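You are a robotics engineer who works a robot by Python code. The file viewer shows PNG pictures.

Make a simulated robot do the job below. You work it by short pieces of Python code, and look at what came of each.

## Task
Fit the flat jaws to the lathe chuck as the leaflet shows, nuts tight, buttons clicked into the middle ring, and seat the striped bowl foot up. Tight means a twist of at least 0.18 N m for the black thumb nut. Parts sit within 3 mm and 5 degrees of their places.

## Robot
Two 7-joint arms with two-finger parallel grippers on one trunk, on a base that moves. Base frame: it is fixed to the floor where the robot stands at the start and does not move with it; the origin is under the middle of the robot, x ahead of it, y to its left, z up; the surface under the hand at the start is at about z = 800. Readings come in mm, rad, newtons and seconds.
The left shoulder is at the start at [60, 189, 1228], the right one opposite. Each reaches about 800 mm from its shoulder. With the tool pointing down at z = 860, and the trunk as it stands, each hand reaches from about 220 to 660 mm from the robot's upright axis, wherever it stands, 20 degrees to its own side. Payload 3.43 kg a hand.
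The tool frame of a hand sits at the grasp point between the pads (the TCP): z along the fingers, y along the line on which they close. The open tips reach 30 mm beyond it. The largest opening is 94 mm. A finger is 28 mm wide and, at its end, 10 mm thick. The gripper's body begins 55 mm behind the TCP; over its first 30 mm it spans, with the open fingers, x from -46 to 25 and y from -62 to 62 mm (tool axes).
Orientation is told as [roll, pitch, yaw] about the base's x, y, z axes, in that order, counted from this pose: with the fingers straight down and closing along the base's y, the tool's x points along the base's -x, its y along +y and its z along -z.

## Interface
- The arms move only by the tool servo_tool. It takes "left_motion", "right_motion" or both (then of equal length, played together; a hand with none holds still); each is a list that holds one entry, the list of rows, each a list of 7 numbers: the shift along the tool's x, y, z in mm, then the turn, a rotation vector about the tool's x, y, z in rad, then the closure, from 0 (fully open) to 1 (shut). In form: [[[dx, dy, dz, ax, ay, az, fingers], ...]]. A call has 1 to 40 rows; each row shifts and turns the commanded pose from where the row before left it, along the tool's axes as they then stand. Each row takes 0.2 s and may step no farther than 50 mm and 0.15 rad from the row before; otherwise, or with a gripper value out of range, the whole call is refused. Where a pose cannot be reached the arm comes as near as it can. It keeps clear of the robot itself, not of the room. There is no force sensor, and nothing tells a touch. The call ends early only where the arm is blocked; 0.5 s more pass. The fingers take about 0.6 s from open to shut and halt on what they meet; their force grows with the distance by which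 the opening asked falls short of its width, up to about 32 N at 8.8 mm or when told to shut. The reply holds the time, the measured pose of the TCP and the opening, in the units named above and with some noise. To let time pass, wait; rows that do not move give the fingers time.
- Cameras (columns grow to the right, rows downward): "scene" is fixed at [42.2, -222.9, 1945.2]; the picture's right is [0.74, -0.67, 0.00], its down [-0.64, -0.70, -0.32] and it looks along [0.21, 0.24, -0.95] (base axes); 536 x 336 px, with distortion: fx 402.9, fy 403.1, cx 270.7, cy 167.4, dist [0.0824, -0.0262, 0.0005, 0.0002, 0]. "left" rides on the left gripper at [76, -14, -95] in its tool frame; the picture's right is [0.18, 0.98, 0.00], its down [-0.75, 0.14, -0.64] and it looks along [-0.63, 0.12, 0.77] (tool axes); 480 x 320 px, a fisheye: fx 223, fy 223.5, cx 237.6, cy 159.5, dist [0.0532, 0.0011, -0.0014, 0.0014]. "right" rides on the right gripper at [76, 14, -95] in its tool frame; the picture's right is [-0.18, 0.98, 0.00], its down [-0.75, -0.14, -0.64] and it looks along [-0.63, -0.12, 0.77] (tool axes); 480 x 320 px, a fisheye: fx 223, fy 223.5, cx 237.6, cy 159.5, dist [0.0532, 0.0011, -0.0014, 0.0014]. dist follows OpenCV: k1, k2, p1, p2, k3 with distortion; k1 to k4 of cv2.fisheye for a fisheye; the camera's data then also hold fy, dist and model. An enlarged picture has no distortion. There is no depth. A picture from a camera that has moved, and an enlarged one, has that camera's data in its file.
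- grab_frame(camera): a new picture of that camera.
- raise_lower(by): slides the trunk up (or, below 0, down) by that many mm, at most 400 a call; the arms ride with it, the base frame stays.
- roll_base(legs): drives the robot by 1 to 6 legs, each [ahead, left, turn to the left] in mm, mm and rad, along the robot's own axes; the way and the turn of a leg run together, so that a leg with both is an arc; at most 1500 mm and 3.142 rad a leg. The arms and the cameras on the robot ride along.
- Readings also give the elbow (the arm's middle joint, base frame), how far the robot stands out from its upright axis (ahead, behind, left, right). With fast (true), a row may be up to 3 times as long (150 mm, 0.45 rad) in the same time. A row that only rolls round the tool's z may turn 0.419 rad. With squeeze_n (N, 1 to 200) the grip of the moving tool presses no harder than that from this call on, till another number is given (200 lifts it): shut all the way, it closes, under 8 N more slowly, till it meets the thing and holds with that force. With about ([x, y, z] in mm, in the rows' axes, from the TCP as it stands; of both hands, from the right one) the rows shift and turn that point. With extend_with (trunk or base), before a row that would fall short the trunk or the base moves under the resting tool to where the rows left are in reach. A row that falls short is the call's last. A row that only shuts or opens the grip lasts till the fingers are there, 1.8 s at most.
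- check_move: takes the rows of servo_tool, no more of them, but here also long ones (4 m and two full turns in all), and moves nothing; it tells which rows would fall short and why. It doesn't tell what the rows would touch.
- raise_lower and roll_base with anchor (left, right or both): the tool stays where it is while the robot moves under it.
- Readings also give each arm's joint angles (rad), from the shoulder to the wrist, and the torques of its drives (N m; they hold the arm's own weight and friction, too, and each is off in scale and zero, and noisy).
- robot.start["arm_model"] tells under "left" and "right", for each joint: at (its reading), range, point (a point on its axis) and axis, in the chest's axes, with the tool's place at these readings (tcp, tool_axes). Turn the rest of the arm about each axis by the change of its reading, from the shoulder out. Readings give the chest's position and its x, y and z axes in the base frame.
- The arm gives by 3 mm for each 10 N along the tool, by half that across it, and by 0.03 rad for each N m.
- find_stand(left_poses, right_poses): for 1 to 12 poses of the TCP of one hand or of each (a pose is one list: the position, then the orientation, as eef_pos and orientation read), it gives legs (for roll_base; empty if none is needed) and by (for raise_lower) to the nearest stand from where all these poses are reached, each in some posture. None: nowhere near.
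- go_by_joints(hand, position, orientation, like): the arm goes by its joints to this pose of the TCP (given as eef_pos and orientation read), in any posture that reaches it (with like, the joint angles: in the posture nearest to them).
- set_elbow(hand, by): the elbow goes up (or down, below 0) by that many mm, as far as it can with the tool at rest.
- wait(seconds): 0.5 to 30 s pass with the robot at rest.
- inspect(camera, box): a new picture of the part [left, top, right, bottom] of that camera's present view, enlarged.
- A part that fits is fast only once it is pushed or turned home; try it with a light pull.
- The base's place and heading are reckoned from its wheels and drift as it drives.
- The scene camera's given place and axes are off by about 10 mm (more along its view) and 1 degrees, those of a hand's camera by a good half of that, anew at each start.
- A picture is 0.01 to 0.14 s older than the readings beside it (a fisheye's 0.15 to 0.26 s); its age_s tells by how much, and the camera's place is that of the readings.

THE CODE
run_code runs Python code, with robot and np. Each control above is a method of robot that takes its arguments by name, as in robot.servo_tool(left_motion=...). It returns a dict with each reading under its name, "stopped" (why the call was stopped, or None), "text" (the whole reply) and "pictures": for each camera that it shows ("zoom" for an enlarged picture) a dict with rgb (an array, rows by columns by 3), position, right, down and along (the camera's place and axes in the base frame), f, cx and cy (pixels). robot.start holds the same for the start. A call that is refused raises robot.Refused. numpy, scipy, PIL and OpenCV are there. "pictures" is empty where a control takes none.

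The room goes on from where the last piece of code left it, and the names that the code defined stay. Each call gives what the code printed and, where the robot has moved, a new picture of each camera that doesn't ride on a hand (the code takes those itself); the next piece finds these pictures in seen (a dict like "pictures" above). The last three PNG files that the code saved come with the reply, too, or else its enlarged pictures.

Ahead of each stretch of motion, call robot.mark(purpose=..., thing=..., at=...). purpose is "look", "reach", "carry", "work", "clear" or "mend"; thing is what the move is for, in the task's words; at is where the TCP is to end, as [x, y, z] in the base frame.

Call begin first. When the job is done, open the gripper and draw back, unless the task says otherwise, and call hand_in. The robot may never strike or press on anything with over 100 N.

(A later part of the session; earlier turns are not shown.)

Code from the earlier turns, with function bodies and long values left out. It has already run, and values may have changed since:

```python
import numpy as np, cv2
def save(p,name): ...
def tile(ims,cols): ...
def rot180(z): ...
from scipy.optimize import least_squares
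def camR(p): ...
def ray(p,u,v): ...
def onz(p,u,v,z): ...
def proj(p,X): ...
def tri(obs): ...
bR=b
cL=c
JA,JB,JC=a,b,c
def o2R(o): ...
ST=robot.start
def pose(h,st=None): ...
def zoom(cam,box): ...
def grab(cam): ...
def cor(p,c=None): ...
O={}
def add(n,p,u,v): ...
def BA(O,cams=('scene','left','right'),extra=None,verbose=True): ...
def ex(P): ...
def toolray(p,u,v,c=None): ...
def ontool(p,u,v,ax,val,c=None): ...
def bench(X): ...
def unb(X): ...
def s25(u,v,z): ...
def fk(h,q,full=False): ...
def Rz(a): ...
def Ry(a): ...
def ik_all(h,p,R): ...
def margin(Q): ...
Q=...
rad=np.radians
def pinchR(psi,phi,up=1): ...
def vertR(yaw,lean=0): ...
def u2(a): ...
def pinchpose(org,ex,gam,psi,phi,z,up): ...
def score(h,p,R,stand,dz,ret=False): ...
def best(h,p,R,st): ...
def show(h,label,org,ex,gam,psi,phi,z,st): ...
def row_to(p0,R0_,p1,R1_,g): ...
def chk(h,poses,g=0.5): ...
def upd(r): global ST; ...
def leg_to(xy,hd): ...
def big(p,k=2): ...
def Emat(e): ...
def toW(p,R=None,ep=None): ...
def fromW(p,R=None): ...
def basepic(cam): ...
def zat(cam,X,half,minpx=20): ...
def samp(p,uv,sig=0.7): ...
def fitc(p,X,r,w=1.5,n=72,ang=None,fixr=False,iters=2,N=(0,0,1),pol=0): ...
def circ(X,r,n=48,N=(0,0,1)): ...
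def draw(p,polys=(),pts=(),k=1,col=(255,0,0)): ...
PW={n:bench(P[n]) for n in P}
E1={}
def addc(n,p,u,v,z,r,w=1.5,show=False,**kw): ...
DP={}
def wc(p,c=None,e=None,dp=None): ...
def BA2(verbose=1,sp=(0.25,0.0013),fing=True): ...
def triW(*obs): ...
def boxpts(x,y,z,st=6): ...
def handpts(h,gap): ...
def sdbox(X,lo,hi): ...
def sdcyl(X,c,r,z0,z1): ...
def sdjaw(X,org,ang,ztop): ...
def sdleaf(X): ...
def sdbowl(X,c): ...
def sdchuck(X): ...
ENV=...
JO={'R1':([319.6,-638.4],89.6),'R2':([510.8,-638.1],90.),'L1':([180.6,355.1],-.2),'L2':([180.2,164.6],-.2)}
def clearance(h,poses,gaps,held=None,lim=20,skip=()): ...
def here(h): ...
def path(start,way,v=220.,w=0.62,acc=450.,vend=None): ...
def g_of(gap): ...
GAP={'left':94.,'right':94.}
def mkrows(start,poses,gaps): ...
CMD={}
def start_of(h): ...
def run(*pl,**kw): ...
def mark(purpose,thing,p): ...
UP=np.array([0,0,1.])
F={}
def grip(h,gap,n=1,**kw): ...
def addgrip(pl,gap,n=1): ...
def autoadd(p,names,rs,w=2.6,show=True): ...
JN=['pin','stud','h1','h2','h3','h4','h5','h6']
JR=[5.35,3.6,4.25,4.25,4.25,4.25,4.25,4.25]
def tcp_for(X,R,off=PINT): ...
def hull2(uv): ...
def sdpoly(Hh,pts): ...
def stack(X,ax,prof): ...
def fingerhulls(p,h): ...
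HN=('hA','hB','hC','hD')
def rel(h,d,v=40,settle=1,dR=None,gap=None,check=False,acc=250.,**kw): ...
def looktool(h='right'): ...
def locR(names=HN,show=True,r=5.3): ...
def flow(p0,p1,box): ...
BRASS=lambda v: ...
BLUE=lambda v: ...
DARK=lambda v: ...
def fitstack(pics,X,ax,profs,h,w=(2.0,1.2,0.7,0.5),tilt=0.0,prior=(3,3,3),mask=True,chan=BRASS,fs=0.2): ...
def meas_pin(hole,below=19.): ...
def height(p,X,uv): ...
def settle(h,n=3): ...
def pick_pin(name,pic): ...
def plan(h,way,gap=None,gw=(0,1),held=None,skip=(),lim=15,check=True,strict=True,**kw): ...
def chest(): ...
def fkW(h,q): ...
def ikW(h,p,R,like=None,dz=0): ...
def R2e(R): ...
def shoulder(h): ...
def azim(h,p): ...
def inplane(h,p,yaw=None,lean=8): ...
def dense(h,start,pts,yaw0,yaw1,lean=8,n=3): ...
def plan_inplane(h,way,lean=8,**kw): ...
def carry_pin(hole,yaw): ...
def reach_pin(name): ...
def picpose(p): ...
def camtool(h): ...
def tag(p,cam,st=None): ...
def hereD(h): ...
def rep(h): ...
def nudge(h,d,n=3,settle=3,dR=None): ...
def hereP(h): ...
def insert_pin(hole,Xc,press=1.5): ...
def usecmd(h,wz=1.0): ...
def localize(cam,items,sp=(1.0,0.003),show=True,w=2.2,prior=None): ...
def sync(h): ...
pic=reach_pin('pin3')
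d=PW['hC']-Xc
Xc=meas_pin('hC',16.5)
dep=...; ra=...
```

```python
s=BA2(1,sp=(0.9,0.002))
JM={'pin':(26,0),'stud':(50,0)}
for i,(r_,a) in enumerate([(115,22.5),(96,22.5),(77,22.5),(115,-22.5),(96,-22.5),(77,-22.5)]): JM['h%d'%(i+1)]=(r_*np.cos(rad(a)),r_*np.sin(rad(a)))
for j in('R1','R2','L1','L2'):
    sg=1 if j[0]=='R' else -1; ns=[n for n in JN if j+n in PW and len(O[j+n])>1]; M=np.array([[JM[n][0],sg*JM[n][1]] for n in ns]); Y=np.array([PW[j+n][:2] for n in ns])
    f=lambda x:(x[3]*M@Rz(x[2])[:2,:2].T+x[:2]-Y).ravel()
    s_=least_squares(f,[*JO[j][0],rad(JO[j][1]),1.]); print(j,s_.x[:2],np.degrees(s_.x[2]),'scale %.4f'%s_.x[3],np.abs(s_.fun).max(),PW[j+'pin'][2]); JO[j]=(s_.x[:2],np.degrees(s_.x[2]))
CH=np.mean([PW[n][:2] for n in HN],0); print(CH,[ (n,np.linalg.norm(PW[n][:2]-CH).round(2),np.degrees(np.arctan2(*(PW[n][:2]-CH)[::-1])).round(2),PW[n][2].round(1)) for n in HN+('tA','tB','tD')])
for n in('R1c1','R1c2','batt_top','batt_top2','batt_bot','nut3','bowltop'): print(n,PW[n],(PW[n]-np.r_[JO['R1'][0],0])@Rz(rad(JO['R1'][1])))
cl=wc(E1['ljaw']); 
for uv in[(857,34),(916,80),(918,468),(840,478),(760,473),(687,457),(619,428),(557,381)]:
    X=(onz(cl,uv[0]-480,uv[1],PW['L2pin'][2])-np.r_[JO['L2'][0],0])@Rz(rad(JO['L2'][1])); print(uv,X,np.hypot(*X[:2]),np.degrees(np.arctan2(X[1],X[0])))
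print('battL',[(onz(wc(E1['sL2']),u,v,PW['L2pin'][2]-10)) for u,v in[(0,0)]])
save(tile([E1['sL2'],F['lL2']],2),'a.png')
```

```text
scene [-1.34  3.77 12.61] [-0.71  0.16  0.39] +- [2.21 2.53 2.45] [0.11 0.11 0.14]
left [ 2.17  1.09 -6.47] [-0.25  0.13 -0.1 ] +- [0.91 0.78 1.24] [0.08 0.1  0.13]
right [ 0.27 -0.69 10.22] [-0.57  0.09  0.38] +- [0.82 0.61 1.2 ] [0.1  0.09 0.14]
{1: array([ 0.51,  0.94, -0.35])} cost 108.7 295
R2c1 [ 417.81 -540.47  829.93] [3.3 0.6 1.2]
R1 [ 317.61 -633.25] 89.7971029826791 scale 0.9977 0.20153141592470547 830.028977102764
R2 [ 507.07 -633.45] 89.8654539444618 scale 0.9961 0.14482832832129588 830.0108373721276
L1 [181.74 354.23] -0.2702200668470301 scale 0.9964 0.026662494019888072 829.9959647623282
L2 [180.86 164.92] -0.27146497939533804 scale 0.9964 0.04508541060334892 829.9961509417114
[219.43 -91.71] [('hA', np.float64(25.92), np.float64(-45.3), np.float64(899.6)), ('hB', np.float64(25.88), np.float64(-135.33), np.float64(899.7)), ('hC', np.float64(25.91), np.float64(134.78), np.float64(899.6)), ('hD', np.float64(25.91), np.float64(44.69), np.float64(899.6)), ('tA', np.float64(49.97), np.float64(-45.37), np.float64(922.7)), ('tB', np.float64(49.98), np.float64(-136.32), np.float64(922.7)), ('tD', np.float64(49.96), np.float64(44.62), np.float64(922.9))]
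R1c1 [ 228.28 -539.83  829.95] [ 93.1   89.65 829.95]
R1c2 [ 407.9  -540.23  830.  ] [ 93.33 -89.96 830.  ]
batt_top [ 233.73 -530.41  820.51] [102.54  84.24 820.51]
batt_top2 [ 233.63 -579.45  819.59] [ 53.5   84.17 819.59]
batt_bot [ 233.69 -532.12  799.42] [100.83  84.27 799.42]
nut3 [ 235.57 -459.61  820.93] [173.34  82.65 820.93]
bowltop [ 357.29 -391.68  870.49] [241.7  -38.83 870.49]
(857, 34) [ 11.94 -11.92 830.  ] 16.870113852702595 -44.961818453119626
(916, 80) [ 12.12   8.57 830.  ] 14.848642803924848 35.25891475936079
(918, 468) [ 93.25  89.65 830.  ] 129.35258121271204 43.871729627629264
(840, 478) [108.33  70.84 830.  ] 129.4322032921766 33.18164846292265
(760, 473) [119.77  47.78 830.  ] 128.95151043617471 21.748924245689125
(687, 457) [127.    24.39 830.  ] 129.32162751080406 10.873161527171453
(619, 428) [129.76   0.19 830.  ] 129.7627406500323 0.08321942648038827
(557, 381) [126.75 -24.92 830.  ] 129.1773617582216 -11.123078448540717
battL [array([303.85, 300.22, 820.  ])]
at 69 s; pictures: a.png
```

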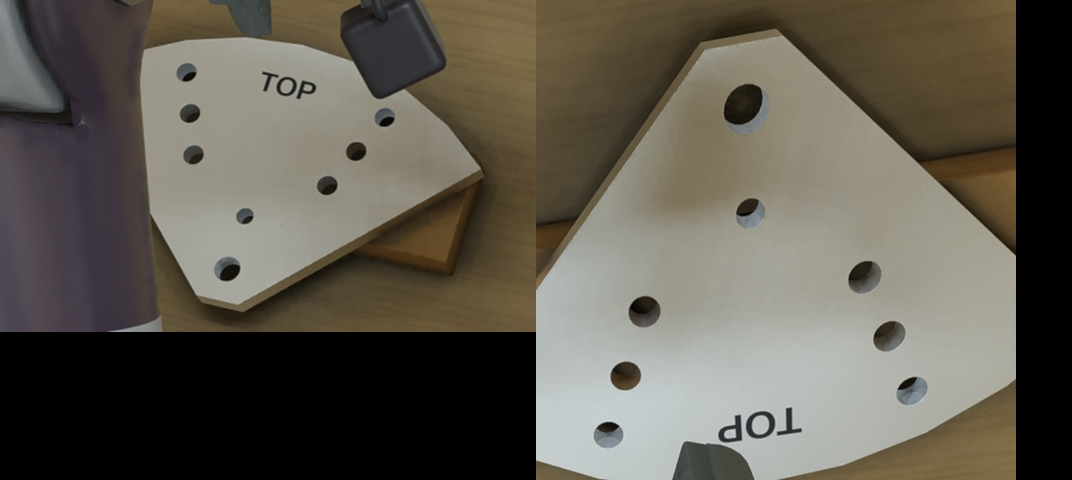

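```python
ZT=799.8; ZS=899.65; CHA=-0.3
ENV['bowl']=lambda X:sdbowl(X,[357.3,-391.7,ZT]); ENV['rack']=lambda X:sdbox(X,[467,-431,ZT],[597,-251,ZT+20.5]); ENV['rackparts']=lambda X:sdbox(X,[481,-411,ZT],[542,-271,ZT+38])
ENV['battR']=lambda X:sdbox(X,[233,-580.5,ZT],[592,-530.3,ZT+20]); ENV['battL']=lambda X:sdbox(X,[233.5,80,ZT],[284,440,ZT+20])
for n in('nut1','nut2','nut3','nut4'): ENV[n]=lambda X,c=PW[n].copy():sdcyl(X,c,14,ZT,ZT+21.5)
ENV['pins']=lambda X:np.min([sdcyl(X,np.r_[CH,0]+26*u2(rad(a)),5,ZS,ZS+18.5) for a in(45,135,225,315)],0)
ENV['studs']=lambda X:np.min([sdcyl(X,np.r_[CH,0]+50*u2(rad(a)),3,ZS,ZS+23.5) for a in(45,135,225,315)],0)
def sdjaw(X,org,ang,ztop):
    Y=(X-np.r_[org[:2],0])@Rz(rad(ang)); dd=np.maximum.reduce([np.hypot(Y[:,0],Y[:,1])-129.6,(np.abs(Y[:,1])-Y[:,0])*.7071+2,12-Y[:,0]])
    d=np.stack([dd,np.maximum(ztop-10-Y[:,2],Y[:,2]-ztop)],1); return np.linalg.norm(np.maximum(d,0),axis=1)+np.minimum(d.max(1),0)
JOUT=np.array([[12,-9.2],[12,9.2]]+[[129.6*np.cos(a),129.6*np.sin(a)] for a in np.linspace(rad(44),rad(-44),9)])
def jawpts(st=6):
    o=np.r_[JOUT,JOUT[:1]]; e=np.concatenate([np.linspace(a,b,max(2,int(np.linalg.norm(b-a)/st))) for a,b in zip(o[:-1],o[1:])])
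    g=np.array([[x,y] for x in np.arange(14,128,7.) for y in np.arange(-91,92,7.) if abs(y)<x-3 and np.hypot(x,y)<128])
    return np.concatenate([np.c_[e,np.zeros(len(e))],np.c_[e,np.full(len(e),-10.)],np.c_[g,np.full(len(g),-10.)]])
JP=jawpts()   # jaw frame: origin at the chuck axis, on the top face
def grasp_in_jaw(gam,psi,depth,up):
    R=pinchR(rad(psi),0,up); return 129.5*u2(rad(gam))-5*UP+(depth-30)*R[:,2],R
def jawT(j): return np.r_[JO[j][0],ZT+30.2],Rz(rad(JO[j][1]))
def tipped(j,phi):
    o,R=jawT(j); piv=np.array([53.,0,-10]); Rt=Ry(-rad(phi)); return o+R@(piv-Rt@piv),R@Rt
def comp(A,B): return A[0]+A[1]@B[0],A[1]@B[1]
def inv(A): return -A[1].T@A[0],A[1].T
def pinch_eval(h,j,gam,psi,depth,up,phi,mg=2.0):
    g=grasp_in_jaw(gam,psi,depth,up); T=comp(tipped(j,phi),g)
    o,R=jawT(j); Y=(JP@R.T+o-T[0])@T[1]; m=(np.abs(Y[:,0])<15)&(Y[:,2]<30.5)
    if not m.any(): return None
    w=2*(mg-(up*Y[m,1]).min()); ov=30-Y[m&(np.abs(Y[:,0])<4),2].min() if (m&(np.abs(Y[:,0])<4)).any() else 0
    return T,w,ov
for gam,psi in[(12,30),(14,38),(10,22)]:
  for phi in(18,22,25):
    for depth in(24,):
      for up in(1,-1):
        T,w,ov=pinch_eval('right','R1',gam,psi,depth,up,phi)
        print(gam,psi,phi,depth,up,'w %.0f overlap %.0f'%(w,ov),{k:v[0] for k,v in clearance('right',[T]*3,[min(w,94),(w+10)/2,10],lim=10,skip=('R1',)).items()})
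```

```text
12 30 18 24 1 w 60 overlap 23 {('finger', 'table'): 1.3, ('finger', 'battR'): -0.7, ('finger', 'nut3'): 9.2, ('body', 'bowl'): 5.2, ('body', 'nut3'): -7.4, ('cam', 'bowl'): 9.9}
12 30 18 24 -1 w 60 overlap 23 {('finger', 'table'): 1.3, ('finger', 'battR'): -0.7, ('finger', 'nut3'): 9.2, ('body', 'bowl'): -10.6, ('body', 'nut3'): -6.6}
12 30 22 24 1 w 71 overlap 22 {('finger', 'table'): 0.5, ('finger', 'battR'): 0.1, ('finger', 'nut3'): 8.6, ('body', 'nut3'): -3.9}
12 30 22 24 -1 w 71 overlap 22 {('finger', 'table'): 0.5, ('finger', 'battR'): 0.1, ('finger', 'nut3'): 8.6, ('body', 'bowl'): -2.0, ('body', 'nut3'): 0.1}
12 30 25 24 1 w 78 overlap 21 {('finger', 'table'): -0.1, ('finger', 'battR'): 1.0, ('finger', 'nut3'): 8.2, ('body', 'nut3'): -2.6}
12 30 25 24 -1 w 78 overlap 21 {('finger', 'table'): -0.1, ('finger', 'battR'): 1.0, ('finger', 'nut3'): 8.2, ('body', 'bowl'): 4.6, ('body', 'nut3'): 2.6}
14 38 18 24 1 w 60 overlap 24 {('finger', 'table'): 1.0, ('finger', 'battR'): -1.4, ('finger', 'nut3'): 5.4, ('body', 'table'): 8.3, ('body', 'nut3'): -7.2}
14 38 18 24 -1 w 60 overlap 24 {('finger', 'table'): 1.0, ('finger', 'battR'): -1.4, ('finger', 'nut3'): 5.4, ('body', 'bowl'): 0.1, ('body', 'nut3'): -7.7}
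14 38 22 24 1 w 70 overlap 23 {('finger', 'table'): 0.2, ('finger', 'battR'): -0.6, ('finger', 'nut3'): 3.9, ('body', 'nut3'): -4.7}
14 38 22 24 -1 w 70 overlap 23 {('finger', 'table'): 0.2, ('finger', 'battR'): -0.6, ('finger', 'nut3'): 3.9, ('body', 'bowl'): 7.4, ('body', 'nut3'): -3.0}
14 38 25 24 1 w 77 overlap 22 {('finger', 'table'): -0.4, ('finger', 'battR'): 0.3, ('finger', 'nut3'): 2.8, ('body', 'nut3'): -3.2}
14 38 25 24 -1 w 77 overlap 22 {('finger', 'table'): -0.4, ('finger', 'battR'): 0.3, ('finger', 'nut3'): 2.8, ('body', 'nut3'): -2.5}
10 22 18 24 1 w 61 overlap 24 {('finger', 'table'): 1.6, ('finger', 'bowl'): 6.9, ('finger', 'battR'): 0.4, ('body', 'bowl'): -5.1, ('body', 'nut3'): -6.6, ('cam', 'bowl'): 6.2}
10 22 18 24 -1 w 61 overlap 24 {('finger', 'table'): 1.6, ('finger', 'bowl'): 6.9, ('finger', 'battR'): 0.4, ('body', 'bowl'): -19.2, ('body', 'nut3'): 2.3}
10 22 22 24 1 w 71 overlap 23 {('finger', 'table'): 0.9, ('finger', 'bowl'): 7.8, ('finger', 'battR'): 1.2, ('body', 'bowl'): 1.8, ('body', 'nut3'): -0.3}
10 22 22 24 -1 w 71 overlap 23 {('finger', 'table'): 0.9, ('finger', 'bowl'): 7.8, ('finger', 'battR'): 1.2, ('body', 'bowl'): -9.5, ('body', 'nut3'): 5.2}
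10 22 25 24 1 w 78 overlap 22 {('finger', 'table'): 0.4, ('finger', 'bowl'): 8.7, ('finger', 'battR'): 2.0, ('body', 'bowl'): 6.8, ('body', 'nut3'): 0.6}
10 22 25 24 -1 w 78 overlap 22 {('finger', 'table'): 0.4, ('finger', 'bowl'): 8.7, ('finger', 'battR'): 2.0, ('body', 'bowl'): -2.3}
at 69 s; pictures: none, as the robot has not moved
```

```python
BC=np.array([357.3,-391.7,ZT])
def bowlprof(): return [(60*np.sin(a),87*np.cos(a)) for a in np.linspace(0,1.3,8)]
zb1=zat('scene',BC+30*UP,80); zb2=zat('left',BC+30*UP,70)
def hullline(p,pts):
    uv=hull2(proj(wc(p),pts)); return np.r_[uv,uv[:1]]
def drawhull(p,sets,k=1):
    im=np.ascontiguousarray(cv2.resize(p['rgb'],None,fx=k,fy=k,interpolation=cv2.INTER_CUBIC))
    for pts in sets: cv2.polylines(im,[np.round(((hullline(p,pts)+.5)*k-.5)*16).astype(np.int32)],False,(255,0,0),1,cv2.LINE_AA,4)
    return im
sets=[stack(BC,UP,bowlprof()),stack(BC,UP,[(58,23),(70.7,23)])]
n3=np.r_[PW['nut3'][:2],ZT]
save(tile([drawhull(p,sets) for p in(bR[2],cL[2],zb1,zb2)]+[drawhull(p,[stack(n3,UP,[(7,14),(21,14)]),stack(n3,UP,[(0,9),(7,9)])]) for p in(JC[0],E1['rjaw'])],3),'a.png')
```

```text
at 69 s; pictures: a.png
```

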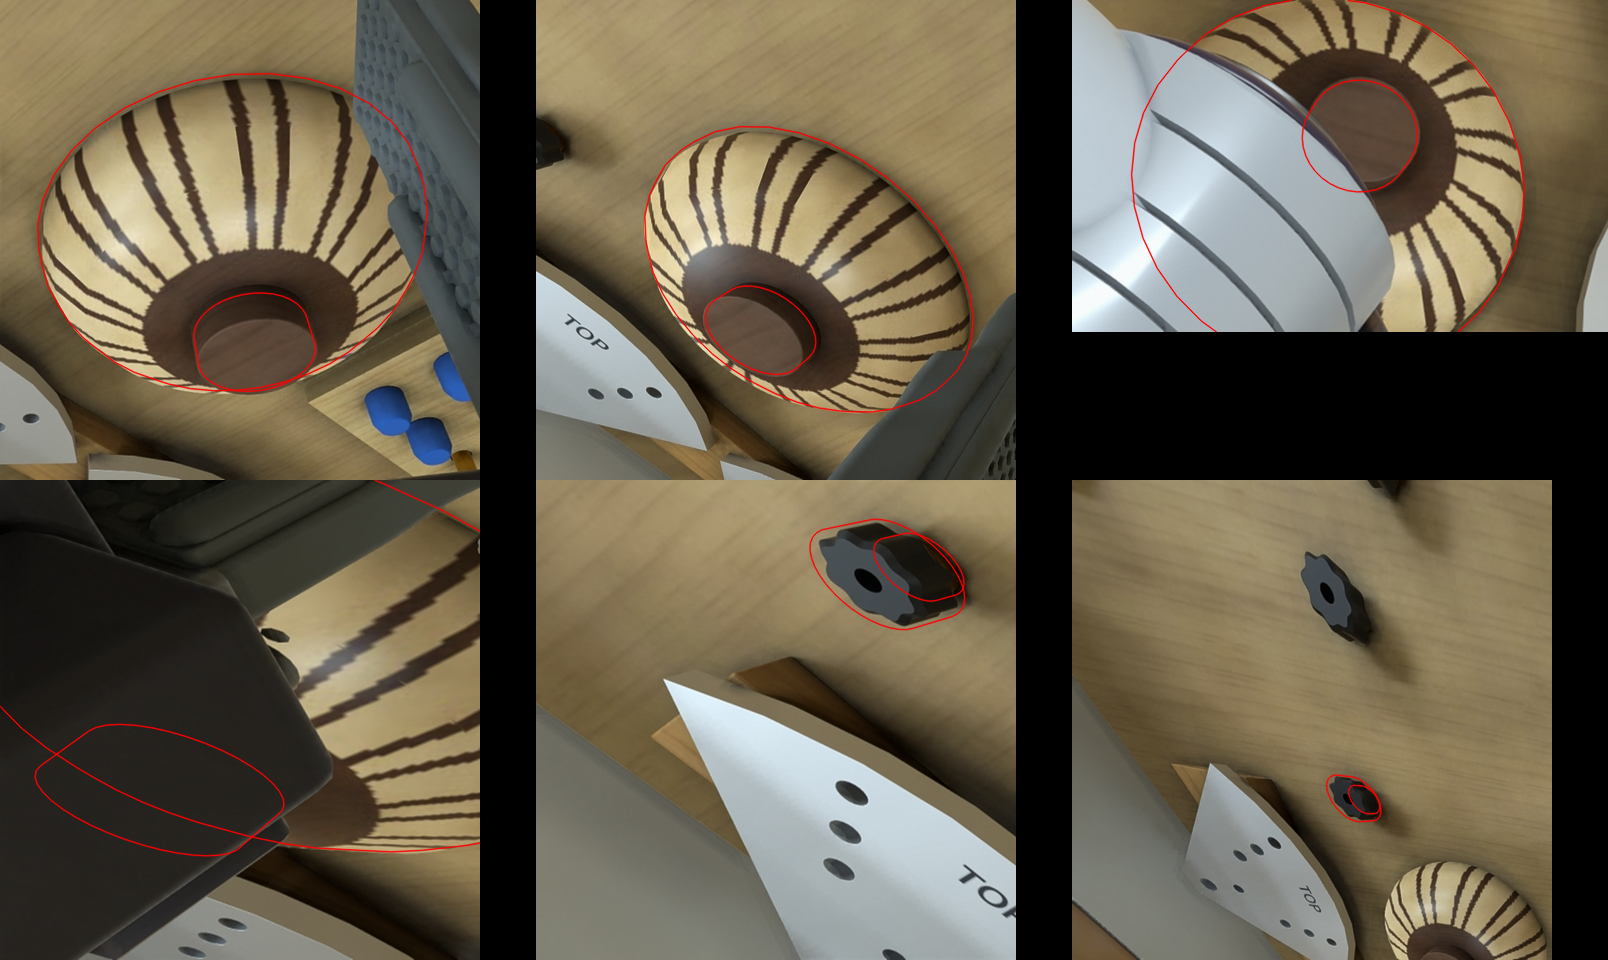

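```python
from scipy.optimize import minimize, differential_evolution
def sdbowl(X,c):
    r=np.hypot(X[:,0]-c[0],X[:,1]-c[1]); z=X[:,2]-c[2]; k=np.hypot(r/85,z/60); return np.minimum((k-1)*np.hypot(r,z)/np.maximum(k,1e-3),sdcyl(X,c,23.5,c[2],c[2]+71))
def handpts(h,gap):
    w=gap/2; cy=14 if h=='right' else -14; F=[];Cr=[]
    for s in(1,-1):
        yy=lambda a,b:tuple(sorted((s*a,s*b)))
        F+=[boxpts((-14,14),yy(w,w+9.8),(4,27),5),boxpts((-14,14),yy(w,w+8),(27,30),5),boxpts((-14,14),yy(w,w+14.5),(-38,4))]
        Cr+=[boxpts((-16,16),yy(w,w+15),(-50,-38)),boxpts(tuple(sorted((s*2,-s*20))),yy(w,w+15),(-64,-50))]
    a=np.linspace(0,2*np.pi,20,endpoint=False)
    wr=np.concatenate([np.stack([r*np.cos(a),r*np.sin(a),np.full(20,z)],1) for r,z in[(42,-110),(42,-135),(42,-160),(45,-185),(48,-205),(40,-230),(20,-248)]])
    return dict(finger=np.concatenate(F),body=np.concatenate(Cr+[boxpts((-46,25),(-47,47),(-105,-54),8)]),cam=boxpts((58,104),(cy-18,cy+18),(-124,-80),8),wrist=wr)
def pinchT(j,x,up,w):
    psi,phi,rho,tx,ty,tz=x; o,Rj=jawT(j); R=Rj@pinchR(rad(psi),rad(phi),up)@Rz(rad(rho)); tip=o+Rj@np.array([tx,ty,tz-30.2])
    return tip-R@np.array([0,-up*w/2,30.]),R
def overlap(j,T,up,w):
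    o,Rj=jawT(j); a=np.linspace(-.76,.76,300); Y=((np.c_[129.5*np.cos(a),129.5*np.sin(a),np.full(300,-10.)]@Rj.T+o)-T[0])@T[1]; i=np.argsort(Y[:,0])
    return [30-np.interp(x,Y[i,0],Y[i,2]) for x in(-14,0,14)]
def optpinch(h,j,up,w,psis,need,x0,near):
    HP=handpts(h,w); lowf=HP['finger'][up*HP['finger'][:,1]<0]; rest=np.concatenate([HP['body'],HP['cam'],HP['wrist']]); rest=rest[up*rest[:,1]<10]
    o,Rj=jawT(j); a=np.linspace(-.76,.76,200); rim=np.c_[129.6*np.cos(a),129.6*np.sin(a),np.full(200,-10.)]@Rj.T+o
    def cons(x):
        p,R=pinchT(j,x,up,w); Xf=lowf@R.T+p; Xr=rest@R.T+p; Y=(rim-p)@R
        dpl=sdbox(Y*[1,up,1],[-14,-w/2-9,-30],[14,-w/2,30]).min()
        return np.array([ENV['table'](Xf).min()-need[0],dpl-need[1],ENV['batt'+j[0]](Xf).min()-need[2],ENV['table'](Xr).min()-6]+[ENV[n](np.r_[Xf,Xr]).min()-need[3] for n in near])
    def obj(x): ov=overlap(j,pinchT(j,x,up,w),up,w); return -ov[1]-0.3*min(ov)+0.15*abs(x[2])
    s=minimize(obj,x0,constraints=dict(type='ineq',fun=cons),bounds=[psis,(14,32),(-12,12),(100,125),(-50,50),(5,25)],method='SLSQP',options=dict(maxiter=80,eps=0.02))
    print(j,up,w,'x',s.x,'overlap',np.round(overlap(j,pinchT(j,s.x,up,w),up,w),1),'cons',cons(s.x)); return s.x
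for up in(1,-1):
    for w in(80,92):
        for x0 in([22,24,0,108,12,13],[35,26,0,110,25,13]):
            optpinch('right','R1',up,w,(10,45),(2.2,1.3,2,4),x0,['bowl','nut3','nut2','R2'])
```

```text
R1 1 80 x [ 12.23  24.81  -0.01 107.78  23.35   9.84] overlap [21.1 21.8 21.1] cons [ 0.    0.   -0.   18.75 -0.   11.38 74.48 94.55]
R1 1 80 x [ 12.22  24.81  -0.   107.78  23.35   9.84] overlap [21.1 21.8 21.1] cons [-0.   -0.    0.   18.76  0.   11.39 74.49 94.55]
R1 1 92 x [ 12.23  24.81  -0.01 107.78  23.35   9.84] overlap [21.1 21.8 21.1] cons [-0.    0.   -0.   18.75 -0.   11.38 77.34 94.55]
R1 1 92 x [ 12.22  24.81  -0.   107.78  23.35   9.84] overlap [21.1 21.8 21.1] cons [-0.   -0.    0.   18.76  0.   11.39 77.35 94.55]
R1 -1 80 x [ 15.4   28.81  -0.01 108.51  29.9    9.34] overlap [19.4 20.1 19.4] cons [  0.    -0.     0.    22.97   0.     5.67  51.66 101.19]
R1 -1 80 x [ 15.4   28.82  -0.   108.51  29.89   9.34] overlap [19.4 20.1 19.4] cons [ -0.    -0.    -0.    22.97   0.     5.67  51.67 101.18]
R1 -1 92 x [ 13.44  26.15  -0.   108.06  25.85   9.67] overlap [20.5 21.1 20.5] cons [-0.   -0.    0.   20.18  0.    8.61 53.2  97.08]
R1 -1 92 x [ 13.45  26.15  -0.   108.06  25.85   9.67] overlap [20.5 21.1 20.5] cons [-0.   -0.    0.   20.18  0.    8.61 53.2  97.08]
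at 69 s; pictures: none, as the robot has not moved
```

```python
SLOT={'A':315+CHA,'B':225+CHA,'C':135+CHA,'D':45+CHA}
def slotT(s,dz=0): return np.r_[CH,ZS+10+dz],Rz(rad(SLOT[s]))
for psi in(-8,-14,-20,-28):
    for up in(1,-1):
        x=optpinch('right','R2',up,88,(psi,psi+.01),(2.2,1.3,2,4),[psi,24,0,108,-20,10],['bowl','rack','rackparts','R1','rail'])
        gam=np.degrees(np.arctan2(x[4]+20*np.sin(rad(psi)),x[3]+20*np.cos(rad(psi)))); g=grasp_in_jaw(gam,psi,24,up); T=comp(slotT('A'),g); T2=comp(slotT('A',30),g)
        Tb=(T[0]-40*T[1][:,2],T[1])
        print('    gam %.1f'%gam,{k:v[0] for k,v in clearance('right',[T,T2,Tb],[10,10,30],lim=25).items()},'IK',[round(float(margin(Q).max()),2) if len(Q:=ikW('right',*TT,dz=dz)) else None for TT in(T,pinchT('R2',x,up,88)) for dz in(0,-60)])
```

```text
R2 1 88 x [ -7.99  19.82  -0.01 107.13  -1.16  10.4 ] overlap [22.4 24.5 25.2] cons [-0.   -0.   -0.   13.35 45.49  4.06  4.72 74.81 26.01]
    gam -1.8 {('finger', 'chuck'): 4.3, ('wrist', 'bowl'): 19.6, ('body', 'bowl'): 20.5, ('wrist', 'rackparts'): 24.1} IK [0.37, 0.37, 0.61, 0.62]
R2 -1 88 x [ -7.99  19.82  -0.01 107.13  -1.16  10.4 ] overlap [25.2 24.5 22.4] cons [-0.   -0.   -0.   13.35 13.82  4.06  5.62 74.81 60.89]
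    gam -1.8 {('finger', 'chuck'): 4.3, ('cam', 'leaflet'): -3.8, ('wrist', 'bowl'): 19.6, ('body', 'bowl'): 11.9, ('wrist', 'rackparts'): 24.1} IK [0.37, 0.37, 0.61, 0.62]
R2 1 88 x [-13.99  19.6   -0.01 108.56  -0.41  10.43] overlap [20.  23.5 25.4] cons [-0.   -0.    0.   13.11 51.44  3.8   3.15 75.93 23.54]
    gam -2.3 {('finger', 'chuck'): 3.1, ('wrist', 'bowl'): 5.7, ('body', 'bowl'): 14.6} IK [0.42, 0.42, 0.46, 0.54]
R2 -1 88 x [-13.99  19.6   -0.01 108.56  -0.41  10.43] overlap [25.4 23.5 20. ] cons [-0.   -0.    0.   13.11 18.75  3.8   4.32 75.93 49.38]
    gam -2.3 {('finger', 'chuck'): 3.1, ('cam', 'leaflet'): -1.5, ('wrist', 'bowl'): 5.7, ('body', 'bowl'): 10.0} IK [0.42, 0.42, 0.46, 0.54]
R2 1 88 x [-19.99  19.11  -0.01 109.96   0.64  10.48] overlap [17.7 22.7 26. ] cons [-0.   -0.    0.   12.56 57.63  3.59  0.68 76.92 22.1 ]
    gam -2.8 {('finger', 'chuck'): 1.9, ('wrist', 'bowl'): -5.0, ('body', 'bowl'): 12.1} IK [0.45, 0.45, None, 0.42]
R2 -1 88 x [-19.99  18.96  -0.02 109.96   1.68  10.5 ] overlap [26.1 22.7 17.6] cons [ 0.   -0.   -0.   12.4  24.73  3.37  2.89 76.05 39.89]
    gam -2.3 {('finger', 'chuck'): 2.0, ('cam', 'leaflet'): 11.4, ('wrist', 'bowl'): -5.0, ('body', 'bowl'): 11.5} IK [0.45, 0.45, None, 0.43]
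R2 1 88 x [-27.99  18.76  -0.29 111.73  -1.58  10.58] overlap [15.  21.7 26.5] cons [ 0.   -0.05  0.   12.17 70.54  5.29 -0.   81.33 21.13]
    gam -4.8 {('finger', 'chuck'): 1.3, ('wrist', 'bowl'): -14.1, ('body', 'bowl'): 12.1} IK [0.49, 0.49, None, None]
R2 -1 88 x [-27.99  17.77  -0.01 111.74   3.79  10.62] overlap [27.4 22.  14.5] cons [-0.   -0.    0.   11.09 35.96  4.15  1.3  76.92 22.92]
    gam -2.5 {('finger', 'chuck'): 1.6, ('wrist', 'bowl'): -13.5, ('body', 'bowl'): 13.2} IK [0.49, 0.49, None, None]
at 69 s; pictures: none, as the robot has not moved
```

```python
xR2=optpinch('right','R2',1,88,(-8,-7.99),(2.2,1.3,2,7),[-8,24,0,108,-5,10],['bowl','rack','rackparts','R1','rail'])
TP=pinchT('R2',xR2,1,88); print(TP[0],np.degrees(R2e(TP[1])))
def retract(T,back,up=0): return T[0]-back*T[1][:,2]+up*UP,T[1]
CMD['right']=(hereP('right')[0],CMD['right'][1]); print(CMD['right'][0],hereP('left')[0]); CMD['left']=(hereP('left')[0],CMD['left'][1])
q0=np.array(ST['right_joint angles']); pre=retract(TP,28,3); hi=retract(TP,36,55)
Q=ikW('right',*hi); print(Q[::3])
```

```text
R2 1 88 x [ -7.99  19.81  -0.02 107.13  -1.11  10.41] overlap [22.4 24.5 25.2] cons [-0.   -0.    0.   13.34 42.44  1.04  1.71 71.77 23.01]
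[ 510.32 -513.15  861.77] [ 70.19  -0.01 171.88]
[198.77 -74.9  935.62] [224.72 116.78 990.21]
[[ 0.2   1.34  0.89  0.04  2.01 -1.55  0.74]
 [ 0.2   1.3   0.77  0.3   2.01 -1.5   0.84]
 [ 0.2   1.33  0.56  0.59  2.   -1.46  0.93]
 [ 0.2   1.47  0.14  0.98  1.99 -1.42  1.03]]
at 69 s; pictures: none, as the robot has not moved
```

```python
def jway(h,qs,n=4,blend=200,v=None):
    "Cartesian waypoints along a joint-space polyline (ends left out)"
    out=[]
    for a,b in zip(qs[:-1],qs[1:]):
        for t in np.linspace(0,1,n+1)[1:]:
            p,R=fkW(h,a+(b-a)*t); out.append((p,R,blend))
    return out[:-1]
def track(h,poses,q0):
    "joint course if the forearm's pitch changes as little as the limits allow"
    q=np.array(q0); out=[]
    for p,R in poses:
        Q=ikW(h,p,R)
        if not len(Q): out.append(np.full(7,np.nan)); continue
        c=np.linalg.norm((Q-q)*[1,1,1,1,.5,1,.5],axis=1)+0.3*np.maximum(0,0.3-margin(Q)); q=Q[c.argmin()]; out.append(q)
    return np.array(out)
p0,Rn=CMD['right']
qa=ikW('right',p0+75*UP,Rn,q0); qb=ikW('right',*hi,[0.2,1.33,0.56,0.59,2.,-1.46,0.93])
mid=(np.array([450,-330,1010.]),pinchR(rad(150),rad(50),1)); 
Qm=ikW('right',*mid); print(qa,Qm[::4])
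```

```text
[-0.77  0.38  0.4   2.16 -0.16  0.07  0.24] [[ 0.02 -0.23  1.62  1.23 -1.55  0.5  -2.46]
 [ 0.02 -0.03  1.31  1.48 -1.8   0.51 -2.17]
 [ 0.02  0.21  0.95  1.74 -2.02  0.56 -1.91]
 [ 0.02  0.51  0.47  2.06 -2.2   0.63 -1.7 ]
 [ 0.02 -0.18  1.54  1.29  1.53 -0.5   0.76]
 [ 0.02  0.03  1.22  1.54  1.28 -0.52  1.04]
 [ 0.02  0.27  0.85  1.81  1.07 -0.58  1.29]
 [ 0.02  0.62  0.29  2.17  0.9  -0.65  1.49]]
at 69 s; pictures: none, as the robot has not moved
```

```python
w1=(p0+40*UP,Rn); w2=(p0+[25,-15,85],inplane('right',p0,lean=-14))
qa=ikW('right',*w2,q0); print(qa)
qm=np.array([-0.15,0.55,0.35,2.0,0.9,-0.7,1.0]); print(fkW('right',qm)[0])
way=[(*w1,20,120),(*w2,40)]+jway('right',[qa,qm,qb],3)+[(*hi,40),(*pre,0,90)]
for w_ in way: print(w_[0],np.degrees(R2e(w_[1])))
pr=plan('right',way,gap=88,gw=(2,7),lim=20,strict=False)
print(track('right',pr['poses'],q0)[::2])
```

```text
[-0.69  0.68  0.02  2.06 -0.03  0.63 -0.05]
[ 499.89 -237.   1054.05]
[198.77 -74.9  975.62] [ 0.   -8.   59.29]
[ 223.77  -89.9  1020.62] [ 0.  14.  63.4]
[ 305.04  -60.58 1006.48] [ 7.31 -6.13 15.57]
[ 420.57 -106.21 1020.03] [ 25.44 -16.41 -37.61]
[ 499.89 -237.   1054.05] [ 48.23 -14.05 -91.21]
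[ 582.56 -321.8  1035.03] [  63.19   -9.48 -124.34]
[ 580.77 -416.93  992.28] [  70.35   -3.12 -156.57]
[ 515.11 -479.62  928.97] [ 70.19  -0.01 171.88]
[ 514.05 -487.07  874.26] [ 70.19  -0.01 171.88]
right 44 rows; clearance {('finger', 'chuck'): (13.1, 0), ('finger', 'studs'): (1.3, 0), ('finger', 'pins'): (2.0, 0), ('finger', 'leaflet'): (1.8, 25), ('cam', 'leaflet'): (-3.6, 31), ('wrist', 'leaflet'): (-1.2, 36), ('finger', 'R2'): (3.0, 43), ('finger', 'rack'): (10.8, 43), ('finger', 'rackparts'): (18.2, 42), ('body', 'rackparts'): (1.3, 43), ('finger', 'table'): (14.7, 43), ('body', 'rack'): (11.3, 43)}
[[-0.77  0.67  0.31  2.17  0.08 -0.14  0.  ]
 [-0.75  0.52  0.32  2.12 -0.03  0.12  0.07]
 [-0.67  0.52  0.29  1.94 -0.01  0.56 -0.02]
 [-0.6   0.48  0.37  1.87  0.05  0.52  0.09]
 [-0.55  0.44  0.46  1.83  0.12  0.41  0.2 ]
 [-0.51  0.38  0.56  1.78  0.16  0.31  0.33]
 [-0.46  0.32  0.67  1.73  0.16  0.2   0.51]
 [-0.41  0.27  0.75  1.7  -0.07  0.09  0.9 ]
 [-0.37  0.11  1.03  1.51 -0.7   0.09  1.71]
 [-0.33 -0.03  1.27  1.34 -1.17  0.15  2.34]
 [-0.28 -0.15  1.49  1.18 -1.35  0.23  2.68]
 [-0.24 -0.23  1.61  1.1  -1.51  0.33  2.99]
 [-0.19  0.07  1.14  1.48  1.1  -0.5   0.59]
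 [-0.14  0.14  1.13  1.42  1.16 -0.62  0.7 ]
 [-0.1   0.31  1.05  1.33  1.23 -0.76  0.79]
 [-0.05  0.45  1.09  1.08  1.37 -0.89  0.78]
 [-0.    0.64  1.01  0.93  1.49 -1.02  0.81]
 [ 0.05  0.8   1.01  0.7   1.63 -1.15  0.8 ]
 [ 0.1   0.99  0.9   0.59  1.76 -1.28  0.82]
 [ 0.15  1.17  0.73  0.58  1.9  -1.39  0.88]
 [ 0.2   1.36  0.56  0.56  1.98 -1.45  0.92]
 [ 0.22  1.55  0.41  0.52  1.99 -1.45  0.93]]
at 69 s; pictures: scene
```

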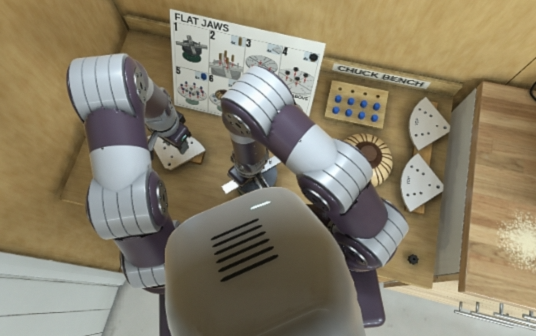

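```python
w2=(p0+[35,-25,80],inplane('right',p0+[30,-30,0],yaw=rad(45),lean=24))
qa=ikW('right',*w2,q0); print(qa)
qm=np.array([0.2,0.6,0.3,2.05,0.9,-0.6,0.45]); qm2=np.array([0.27,0.95,0.5,1.25,1.7,-1.1,0.8]); print(fkW('right',qm)[0],fkW('right',qm2)[0])
pre=retract(TP,27,7)
way=[(*w1,20,120),(*w2,40)]+jway('right',[qa,qm,qm2,qb],2)+[(*hi,40),(*pre,0,90)]
for w_ in way: print(w_[0],np.degrees(R2e(w_[1])))
pr=plan('right',way,gap=88,gw=(2,7),lim=25,strict=False,w=0.72)
print(track('right',pr['poses'],q0)[::3])
```

```text
[-0.63  0.36  0.4   2.38 -0.01 -0.42  0.19]
[ 491.39 -385.56 1025.48] [ 526.76 -503.81  987.57]
[198.77 -74.9  975.62] [ 0.   -8.   59.29]
[ 233.77  -99.9  1015.62] [  4.74 -23.55  44.01]
[ 406.15 -191.1  1020.91] [ 14.55 -31.4  -16.9 ]
[ 491.39 -385.56 1025.48] [ 29.37 -31.55 -80.54]
[ 541.24 -453.37 1014.98] [  50.9   -26.65 -125.3 ]
[ 526.76 -503.81  987.57] [  61.84  -13.87 -162.9 ]
[ 530.95 -495.94  960.68] [  67.44   -6.69 -175.94]
[ 515.11 -479.62  928.97] [ 70.19  -0.01 171.88]
[ 513.91 -488.    877.92] [ 70.19  -0.01 171.88]
right 35 rows; clearance {('finger', 'chuck'): (13.2, 0), ('finger', 'studs'): (1.3, 0), ('finger', 'pins'): (2.0, 0), ('finger', 'R2'): (2.0, 34), ('finger', 'rack'): (14.6, 34), ('finger', 'rackparts'): (19.9, 33), ('body', 'rack'): (15.0, 34), ('body', 'rackparts'): (5.0, 34), ('finger', 'table'): (18.4, 34)}
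[[-0.77  0.67  0.3   2.17  0.08 -0.14  0.  ]
 [-0.68  0.51  0.22  2.4   0.01 -0.32  0.13]
 [-0.47  0.45  0.3   2.43  0.11 -0.52  0.23]
 [-0.3   0.4   0.43  2.28  0.29 -0.53  0.3 ]
 [-0.14  0.56  0.22  2.32  0.46 -0.6   0.4 ]
 [ 0.04  0.51  0.37  2.15  0.67 -0.61  0.45]
 [ 0.18  0.51  0.49  1.93  0.94 -0.63  0.45]
 [ 0.22  0.56  0.66  1.61  1.22 -0.76  0.51]
 [ 0.24  0.66  0.78  1.28  1.49 -0.93  0.6 ]
 [ 0.26  0.83  0.81  0.98  1.74 -1.12  0.71]
 [ 0.21  1.23  0.6   0.68  1.95 -1.39  0.9 ]
 [ 0.22  1.53  0.43  0.52  1.99 -1.45  0.93]]
at 69 s; pictures: scene
```

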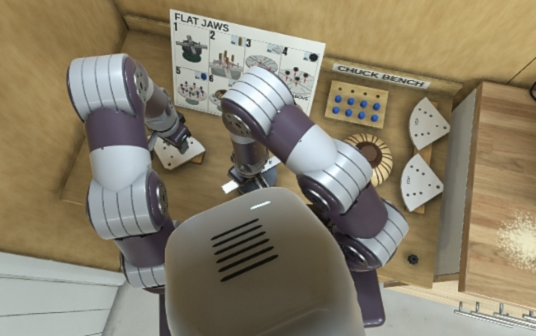

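```python
pre=retract(TP,38,11)
way[-1]=(*pre,0,90)
pr=plan('right',way,gap=88,gw=(2,7),lim=15,w=0.72); addgrip(pr,88,3)
mark('reach','flat jaw',TP[0]); run(pr)
def still(h,n=2):
    p0=hereP(h)[0]; upd(robot.servo_tool(**{h+'_motion':[[[0,0,0,0,0,0,g_of(GAP[h])]]*n]})); rep(h)
b0=basepic('right'); 
o,Rj=jawT('R2'); F['j1']=zat('right',o+Rj@[80,0,0],50); F['j1b']=zat('right',o+Rj@[125,0,-10],28)
def jawlines(T):
    o,R=T; Oo=np.r_[JOUT,JOUT[:1]]; L=[np.concatenate([np.linspace(a,b,6) for a,b in zip(Oo[:-1],Oo[1:])])]
    L=[np.c_[L[0],np.full(len(L[0]),z)]@R.T+o for z in(0,-10)]
    return L+[circ(o+R@np.r_[JM[n],0],r_,24,R[:,2]) for n,r_ in zip(JN,JR)]
save(tile([draw(b0,jawlines(jawT('R2')),k=2),draw(F['j1'],jawlines(jawT('R2'))),draw(F['j1b'],jawlines(jawT('R2')))],2),'a.png')
```

```text
right 35 rows; clearance {('finger', 'chuck'): (13.0, 0), ('finger', 'studs'): (1.3, 0), ('finger', 'pins'): (2.0, 0), ('finger', 'rackparts'): (11.3, 34), ('finger', 'R2'): (13.1, 34), ('body', 'rackparts'): (8.2, 34)}
t 77.4 right at [ 515.7  -477.88  887.55] err [ 0.33 -0.12  1.89] [-0.12  0.13 -0.27] gap 87.6 q [ 0.2   1.62  0.1   0.85  2.   -1.44  1.01] tq [  0.09 -16.32  -8.68  -3.74  -0.46  -0.99   0.01] cz 1228.0
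at 77 s; pictures: scene, a.png
```

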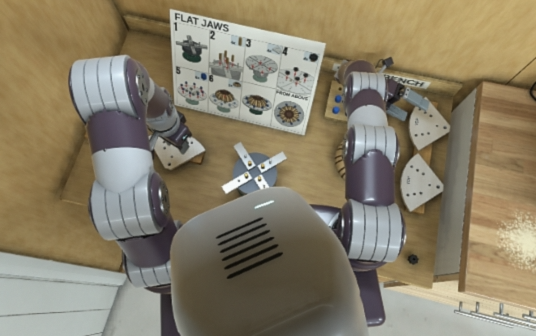

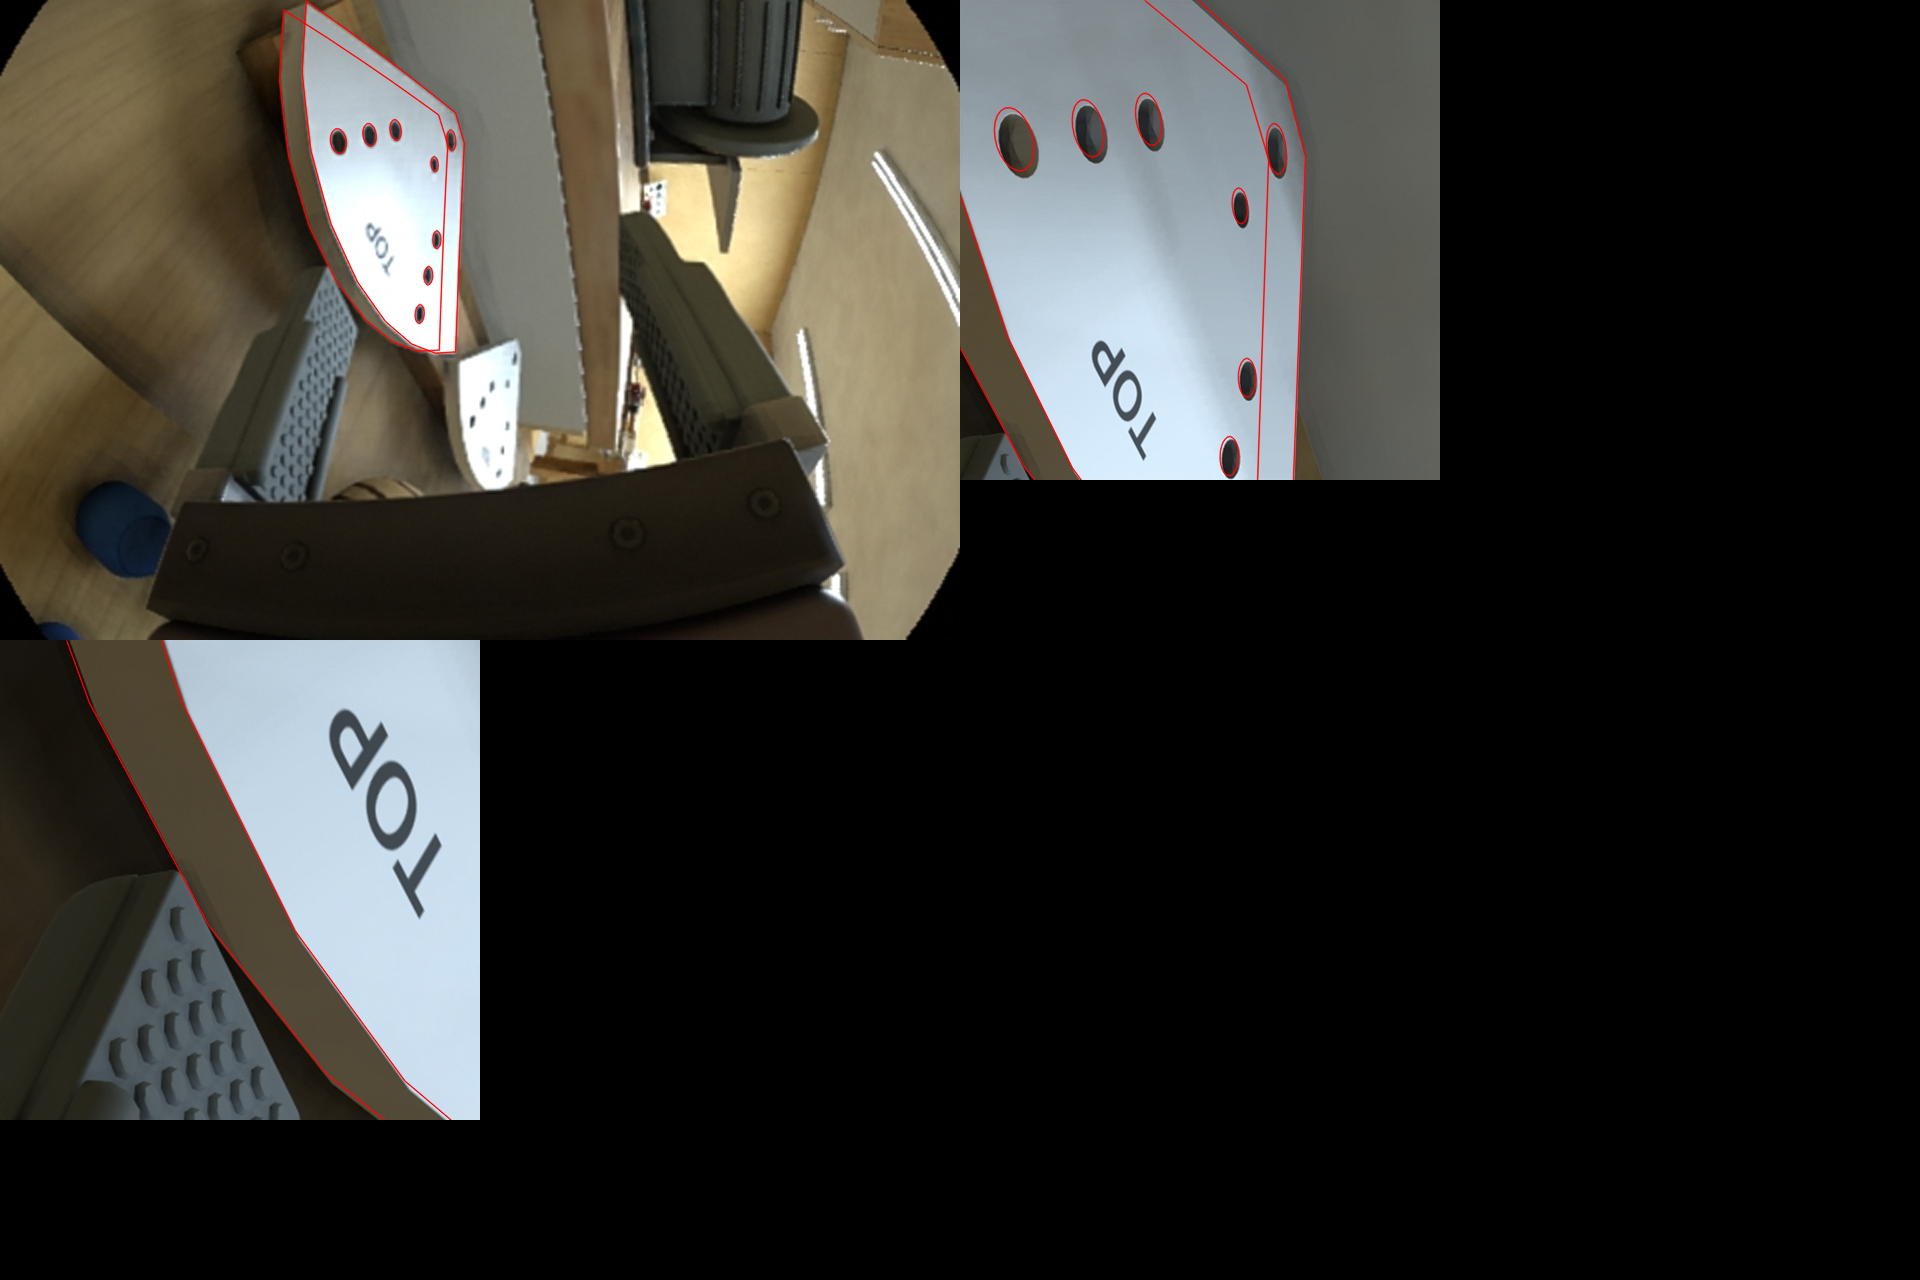

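```python
autoadd(F['j1'],['R2'+n for n in JN if 'R2'+n in PW],[r_ for n,r_ in zip(JN,JR) if 'R2'+n in PW],w=2.2)
s=BA2(1,sp=(0.9,0.002))
def fitjaws(js):
  for j in js:
    sg=1 if j[0]=='R' else -1; ns=[n for n in JN if j+n in PW and len(O[j+n])>1]; M=np.array([[JM[n][0],sg*JM[n][1]] for n in ns]); Y=np.array([PW[j+n][:2] for n in ns])
    f=lambda x:(x[3]*M@Rz(x[2])[:2,:2].T+x[:2]-Y).ravel()
    s_=least_squares(f,[*JO[j][0],rad(JO[j][1]),1.]); print(j,s_.x[:2],np.degrees(s_.x[2]),'scale %.4f'%s_.x[3],np.abs(s_.fun).max(),PW[j+'pin'][2]); JO[j]=(s_.x[:2],np.degrees(s_.x[2]))
fitjaws(JO.keys()); print(PW['hA'],PW['batt_bot'],PW['batt_top'],PW['nut3'])
print(hereD('right')[0],hereP('right')[0],CMD['right'][0],DP['right',ST['time_s']])
F['ft']=zoom('right',[130,115,200,185]); save(F['ft'],'a.png')
```

```text
R2pin [-1.02  0.31  0.  ] 5.35 0.96
R2stud [-0.99  0.28  0.  ] 3.59 0.97
R2h2 [-1.11  0.25  0.  ] 4.3 0.99
R2h3 [-1.06  0.23  0.  ] 4.28 0.97
R2h4 [-0.99  0.13  0.  ] 4.35 1.0
R2h6 [-0.97  0.16  0.  ] 4.33 1.0
scene [-1.27  3.79 12.2 ] [-0.7   0.17  0.37] +- [2.16 2.49 2.08] [0.11 0.1  0.13]
left [ 2.24  1.09 -6.59] [-0.25  0.13 -0.08] +- [0.83 0.76 0.95] [0.08 0.1  0.12]
right [ 0.46 -0.61 10.04] [-0.58  0.1   0.4 ] +- [0.53 0.54 0.79] [0.09 0.09 0.12]
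{1: array([ 0.59,  0.96, -0.35])} cost 109.0 307
R2c1 [ 417.45 -540.11  830.22] [3.3 0.6 1.2]
R1 [ 317.28 -632.79] 89.77780271949231 scale 0.9969 0.20204165711010091 830.3196373145415
R2 [ 506.58 -633.06] 89.82646966626055 scale 0.9955 0.14925943122858598 830.2956714855306
L1 [181.84 354.15] -0.2916598830270283 scale 0.9960 0.02545238442093023 830.288247098268
L2 [180.9  164.92] -0.29228781664616527 scale 0.9959 0.04378294625672652 830.287921621925
[ 237.57 -110.02  899.87] [ 233.46 -531.7   799.75] [ 233.5  -530.    820.81] [ 235.36 -459.27  821.23]
[ 515.77 -477.06  887.52] [ 515.8  -477.86  887.55] [ 515.38 -477.76  885.65] [ 0.17 -0.    0.03 -0.   -0.    0.  ]
at 77 s; pictures: a.png
```

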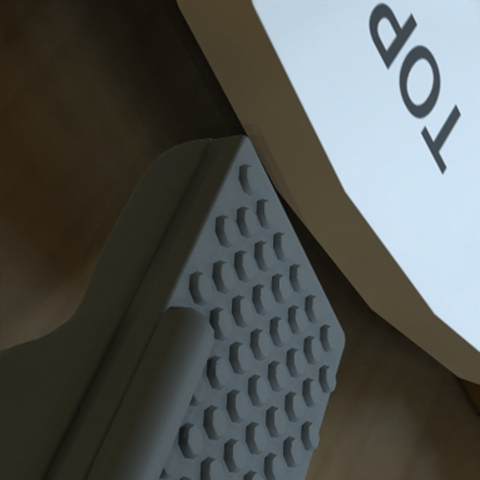

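```python
ZT=800.1; ZS=899.9
BN=['b%d%d'%(i,j) for i in(0,1) for j in range(4)]
if 'b02' not in PW: PW['b02']=(PW['b01']+PW['b03'])/2
def sdbutton(X,c): return np.minimum(sdcyl(X,c,10.1,ZT,c[2]-3),sdcyl(X,c,8.5,ZT,c[2]+.2))
ENV['rackparts']=lambda X:np.min([sdbutton(X,PW[n]) for n in BN],0)
def tippose(j,psi,phi,tx,ty,tz,up,w): return pinchT(j,[psi,phi,0,tx,ty,tz],up,w)
def tipway(j,psi,up,w,xf,yf,pts):
    return [tippose(j,psi,phi,x,yf+(x-xf)*np.tan(rad(psi)),z,up,w) for x,z,phi in pts]
wa,wb,TP=tipway('R2',-8,1,87.6,107.3,-1.1,[(136,17,25),(119,13.2,23),(107.3,10.5,20)])
CMD['right']=(hereD('right')[0]*0.6+0.4*CMD['right'][0],hereD('right')[1])
pr=plan('right',[(*wa,8,50),(*wb,0,40)],lim=8); addgrip(pr,88,3)
print(clearance('right',[TP],87.6,lim=8))
run(pr)
def locjaw(h,j,show=True):
    o,Rj=jawT(j); z=zat(h,o+Rj@[78,0,0],50); localize(h,[(z,o+Rj@np.r_[JM[n],0],r_) for n,r_ in zip(JN,JR)],sp=(1.2,0.002),show=show); return z
def tipinfo(h,j,up):
    p,R=hereD(h); w=ST[h+'_finger_gap']; o,Rj=jawT(j); t=Rj.T@(p+R@[0,-up*w/2,30]-o)+[0,0,30.2]
    print('tip in jaw axes',t,'phi %.1f'%np.degrees(np.arcsin(-R[2,2])),'roll %.1f'%np.degrees(R[2,0]),clearance(h,[(p,R)],w,lim=6)); return t
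z=locjaw('right','R2'); tipinfo('right','R2',1)
save(tile([draw(z,jawlines(jawT('R2'))),zoom('right',[125,110,205,190])],2),'a.png')
```

```text
right 6 rows; clearance {('body', 'rackparts'): (5.1, 3), ('finger', 'R2'): (2.2, 5), ('finger', 'table'): (5.2, 5)}
{('finger', 'table'): (2.1, 0), ('finger', 'battR'): (2.6, 0), ('finger', 'R2'): (1.5, 0)}
t 79.3 right at [ 511.1  -505.64  865.19] err [-0.07 -1.97 -0.15] [ 0.17 -0.4   0.14] gap 87.6 q [ 0.26  1.61  0.13  0.86  1.96 -1.33  1.04] tq [  0.44 -16.58  -8.46  -3.25  -0.58  -0.89   0.01] cz 1228.0
right loc n=7 [-1.26  1.28  0.27] [-0.03  0.04 -0.11] maxres 0.5 r [5.37 3.6  4.32 4.3  4.35 4.35 4.34] true-cmd [-0.33  0.69  0.19]
tip in jaw axes [119.84  -2.73  13.35] phi 23.2 roll 0.3 {('finger', 'table'): (5.3, 0), ('finger', 'R2'): (2.1, 0)}
at 79 s; pictures: scene, a.png
```

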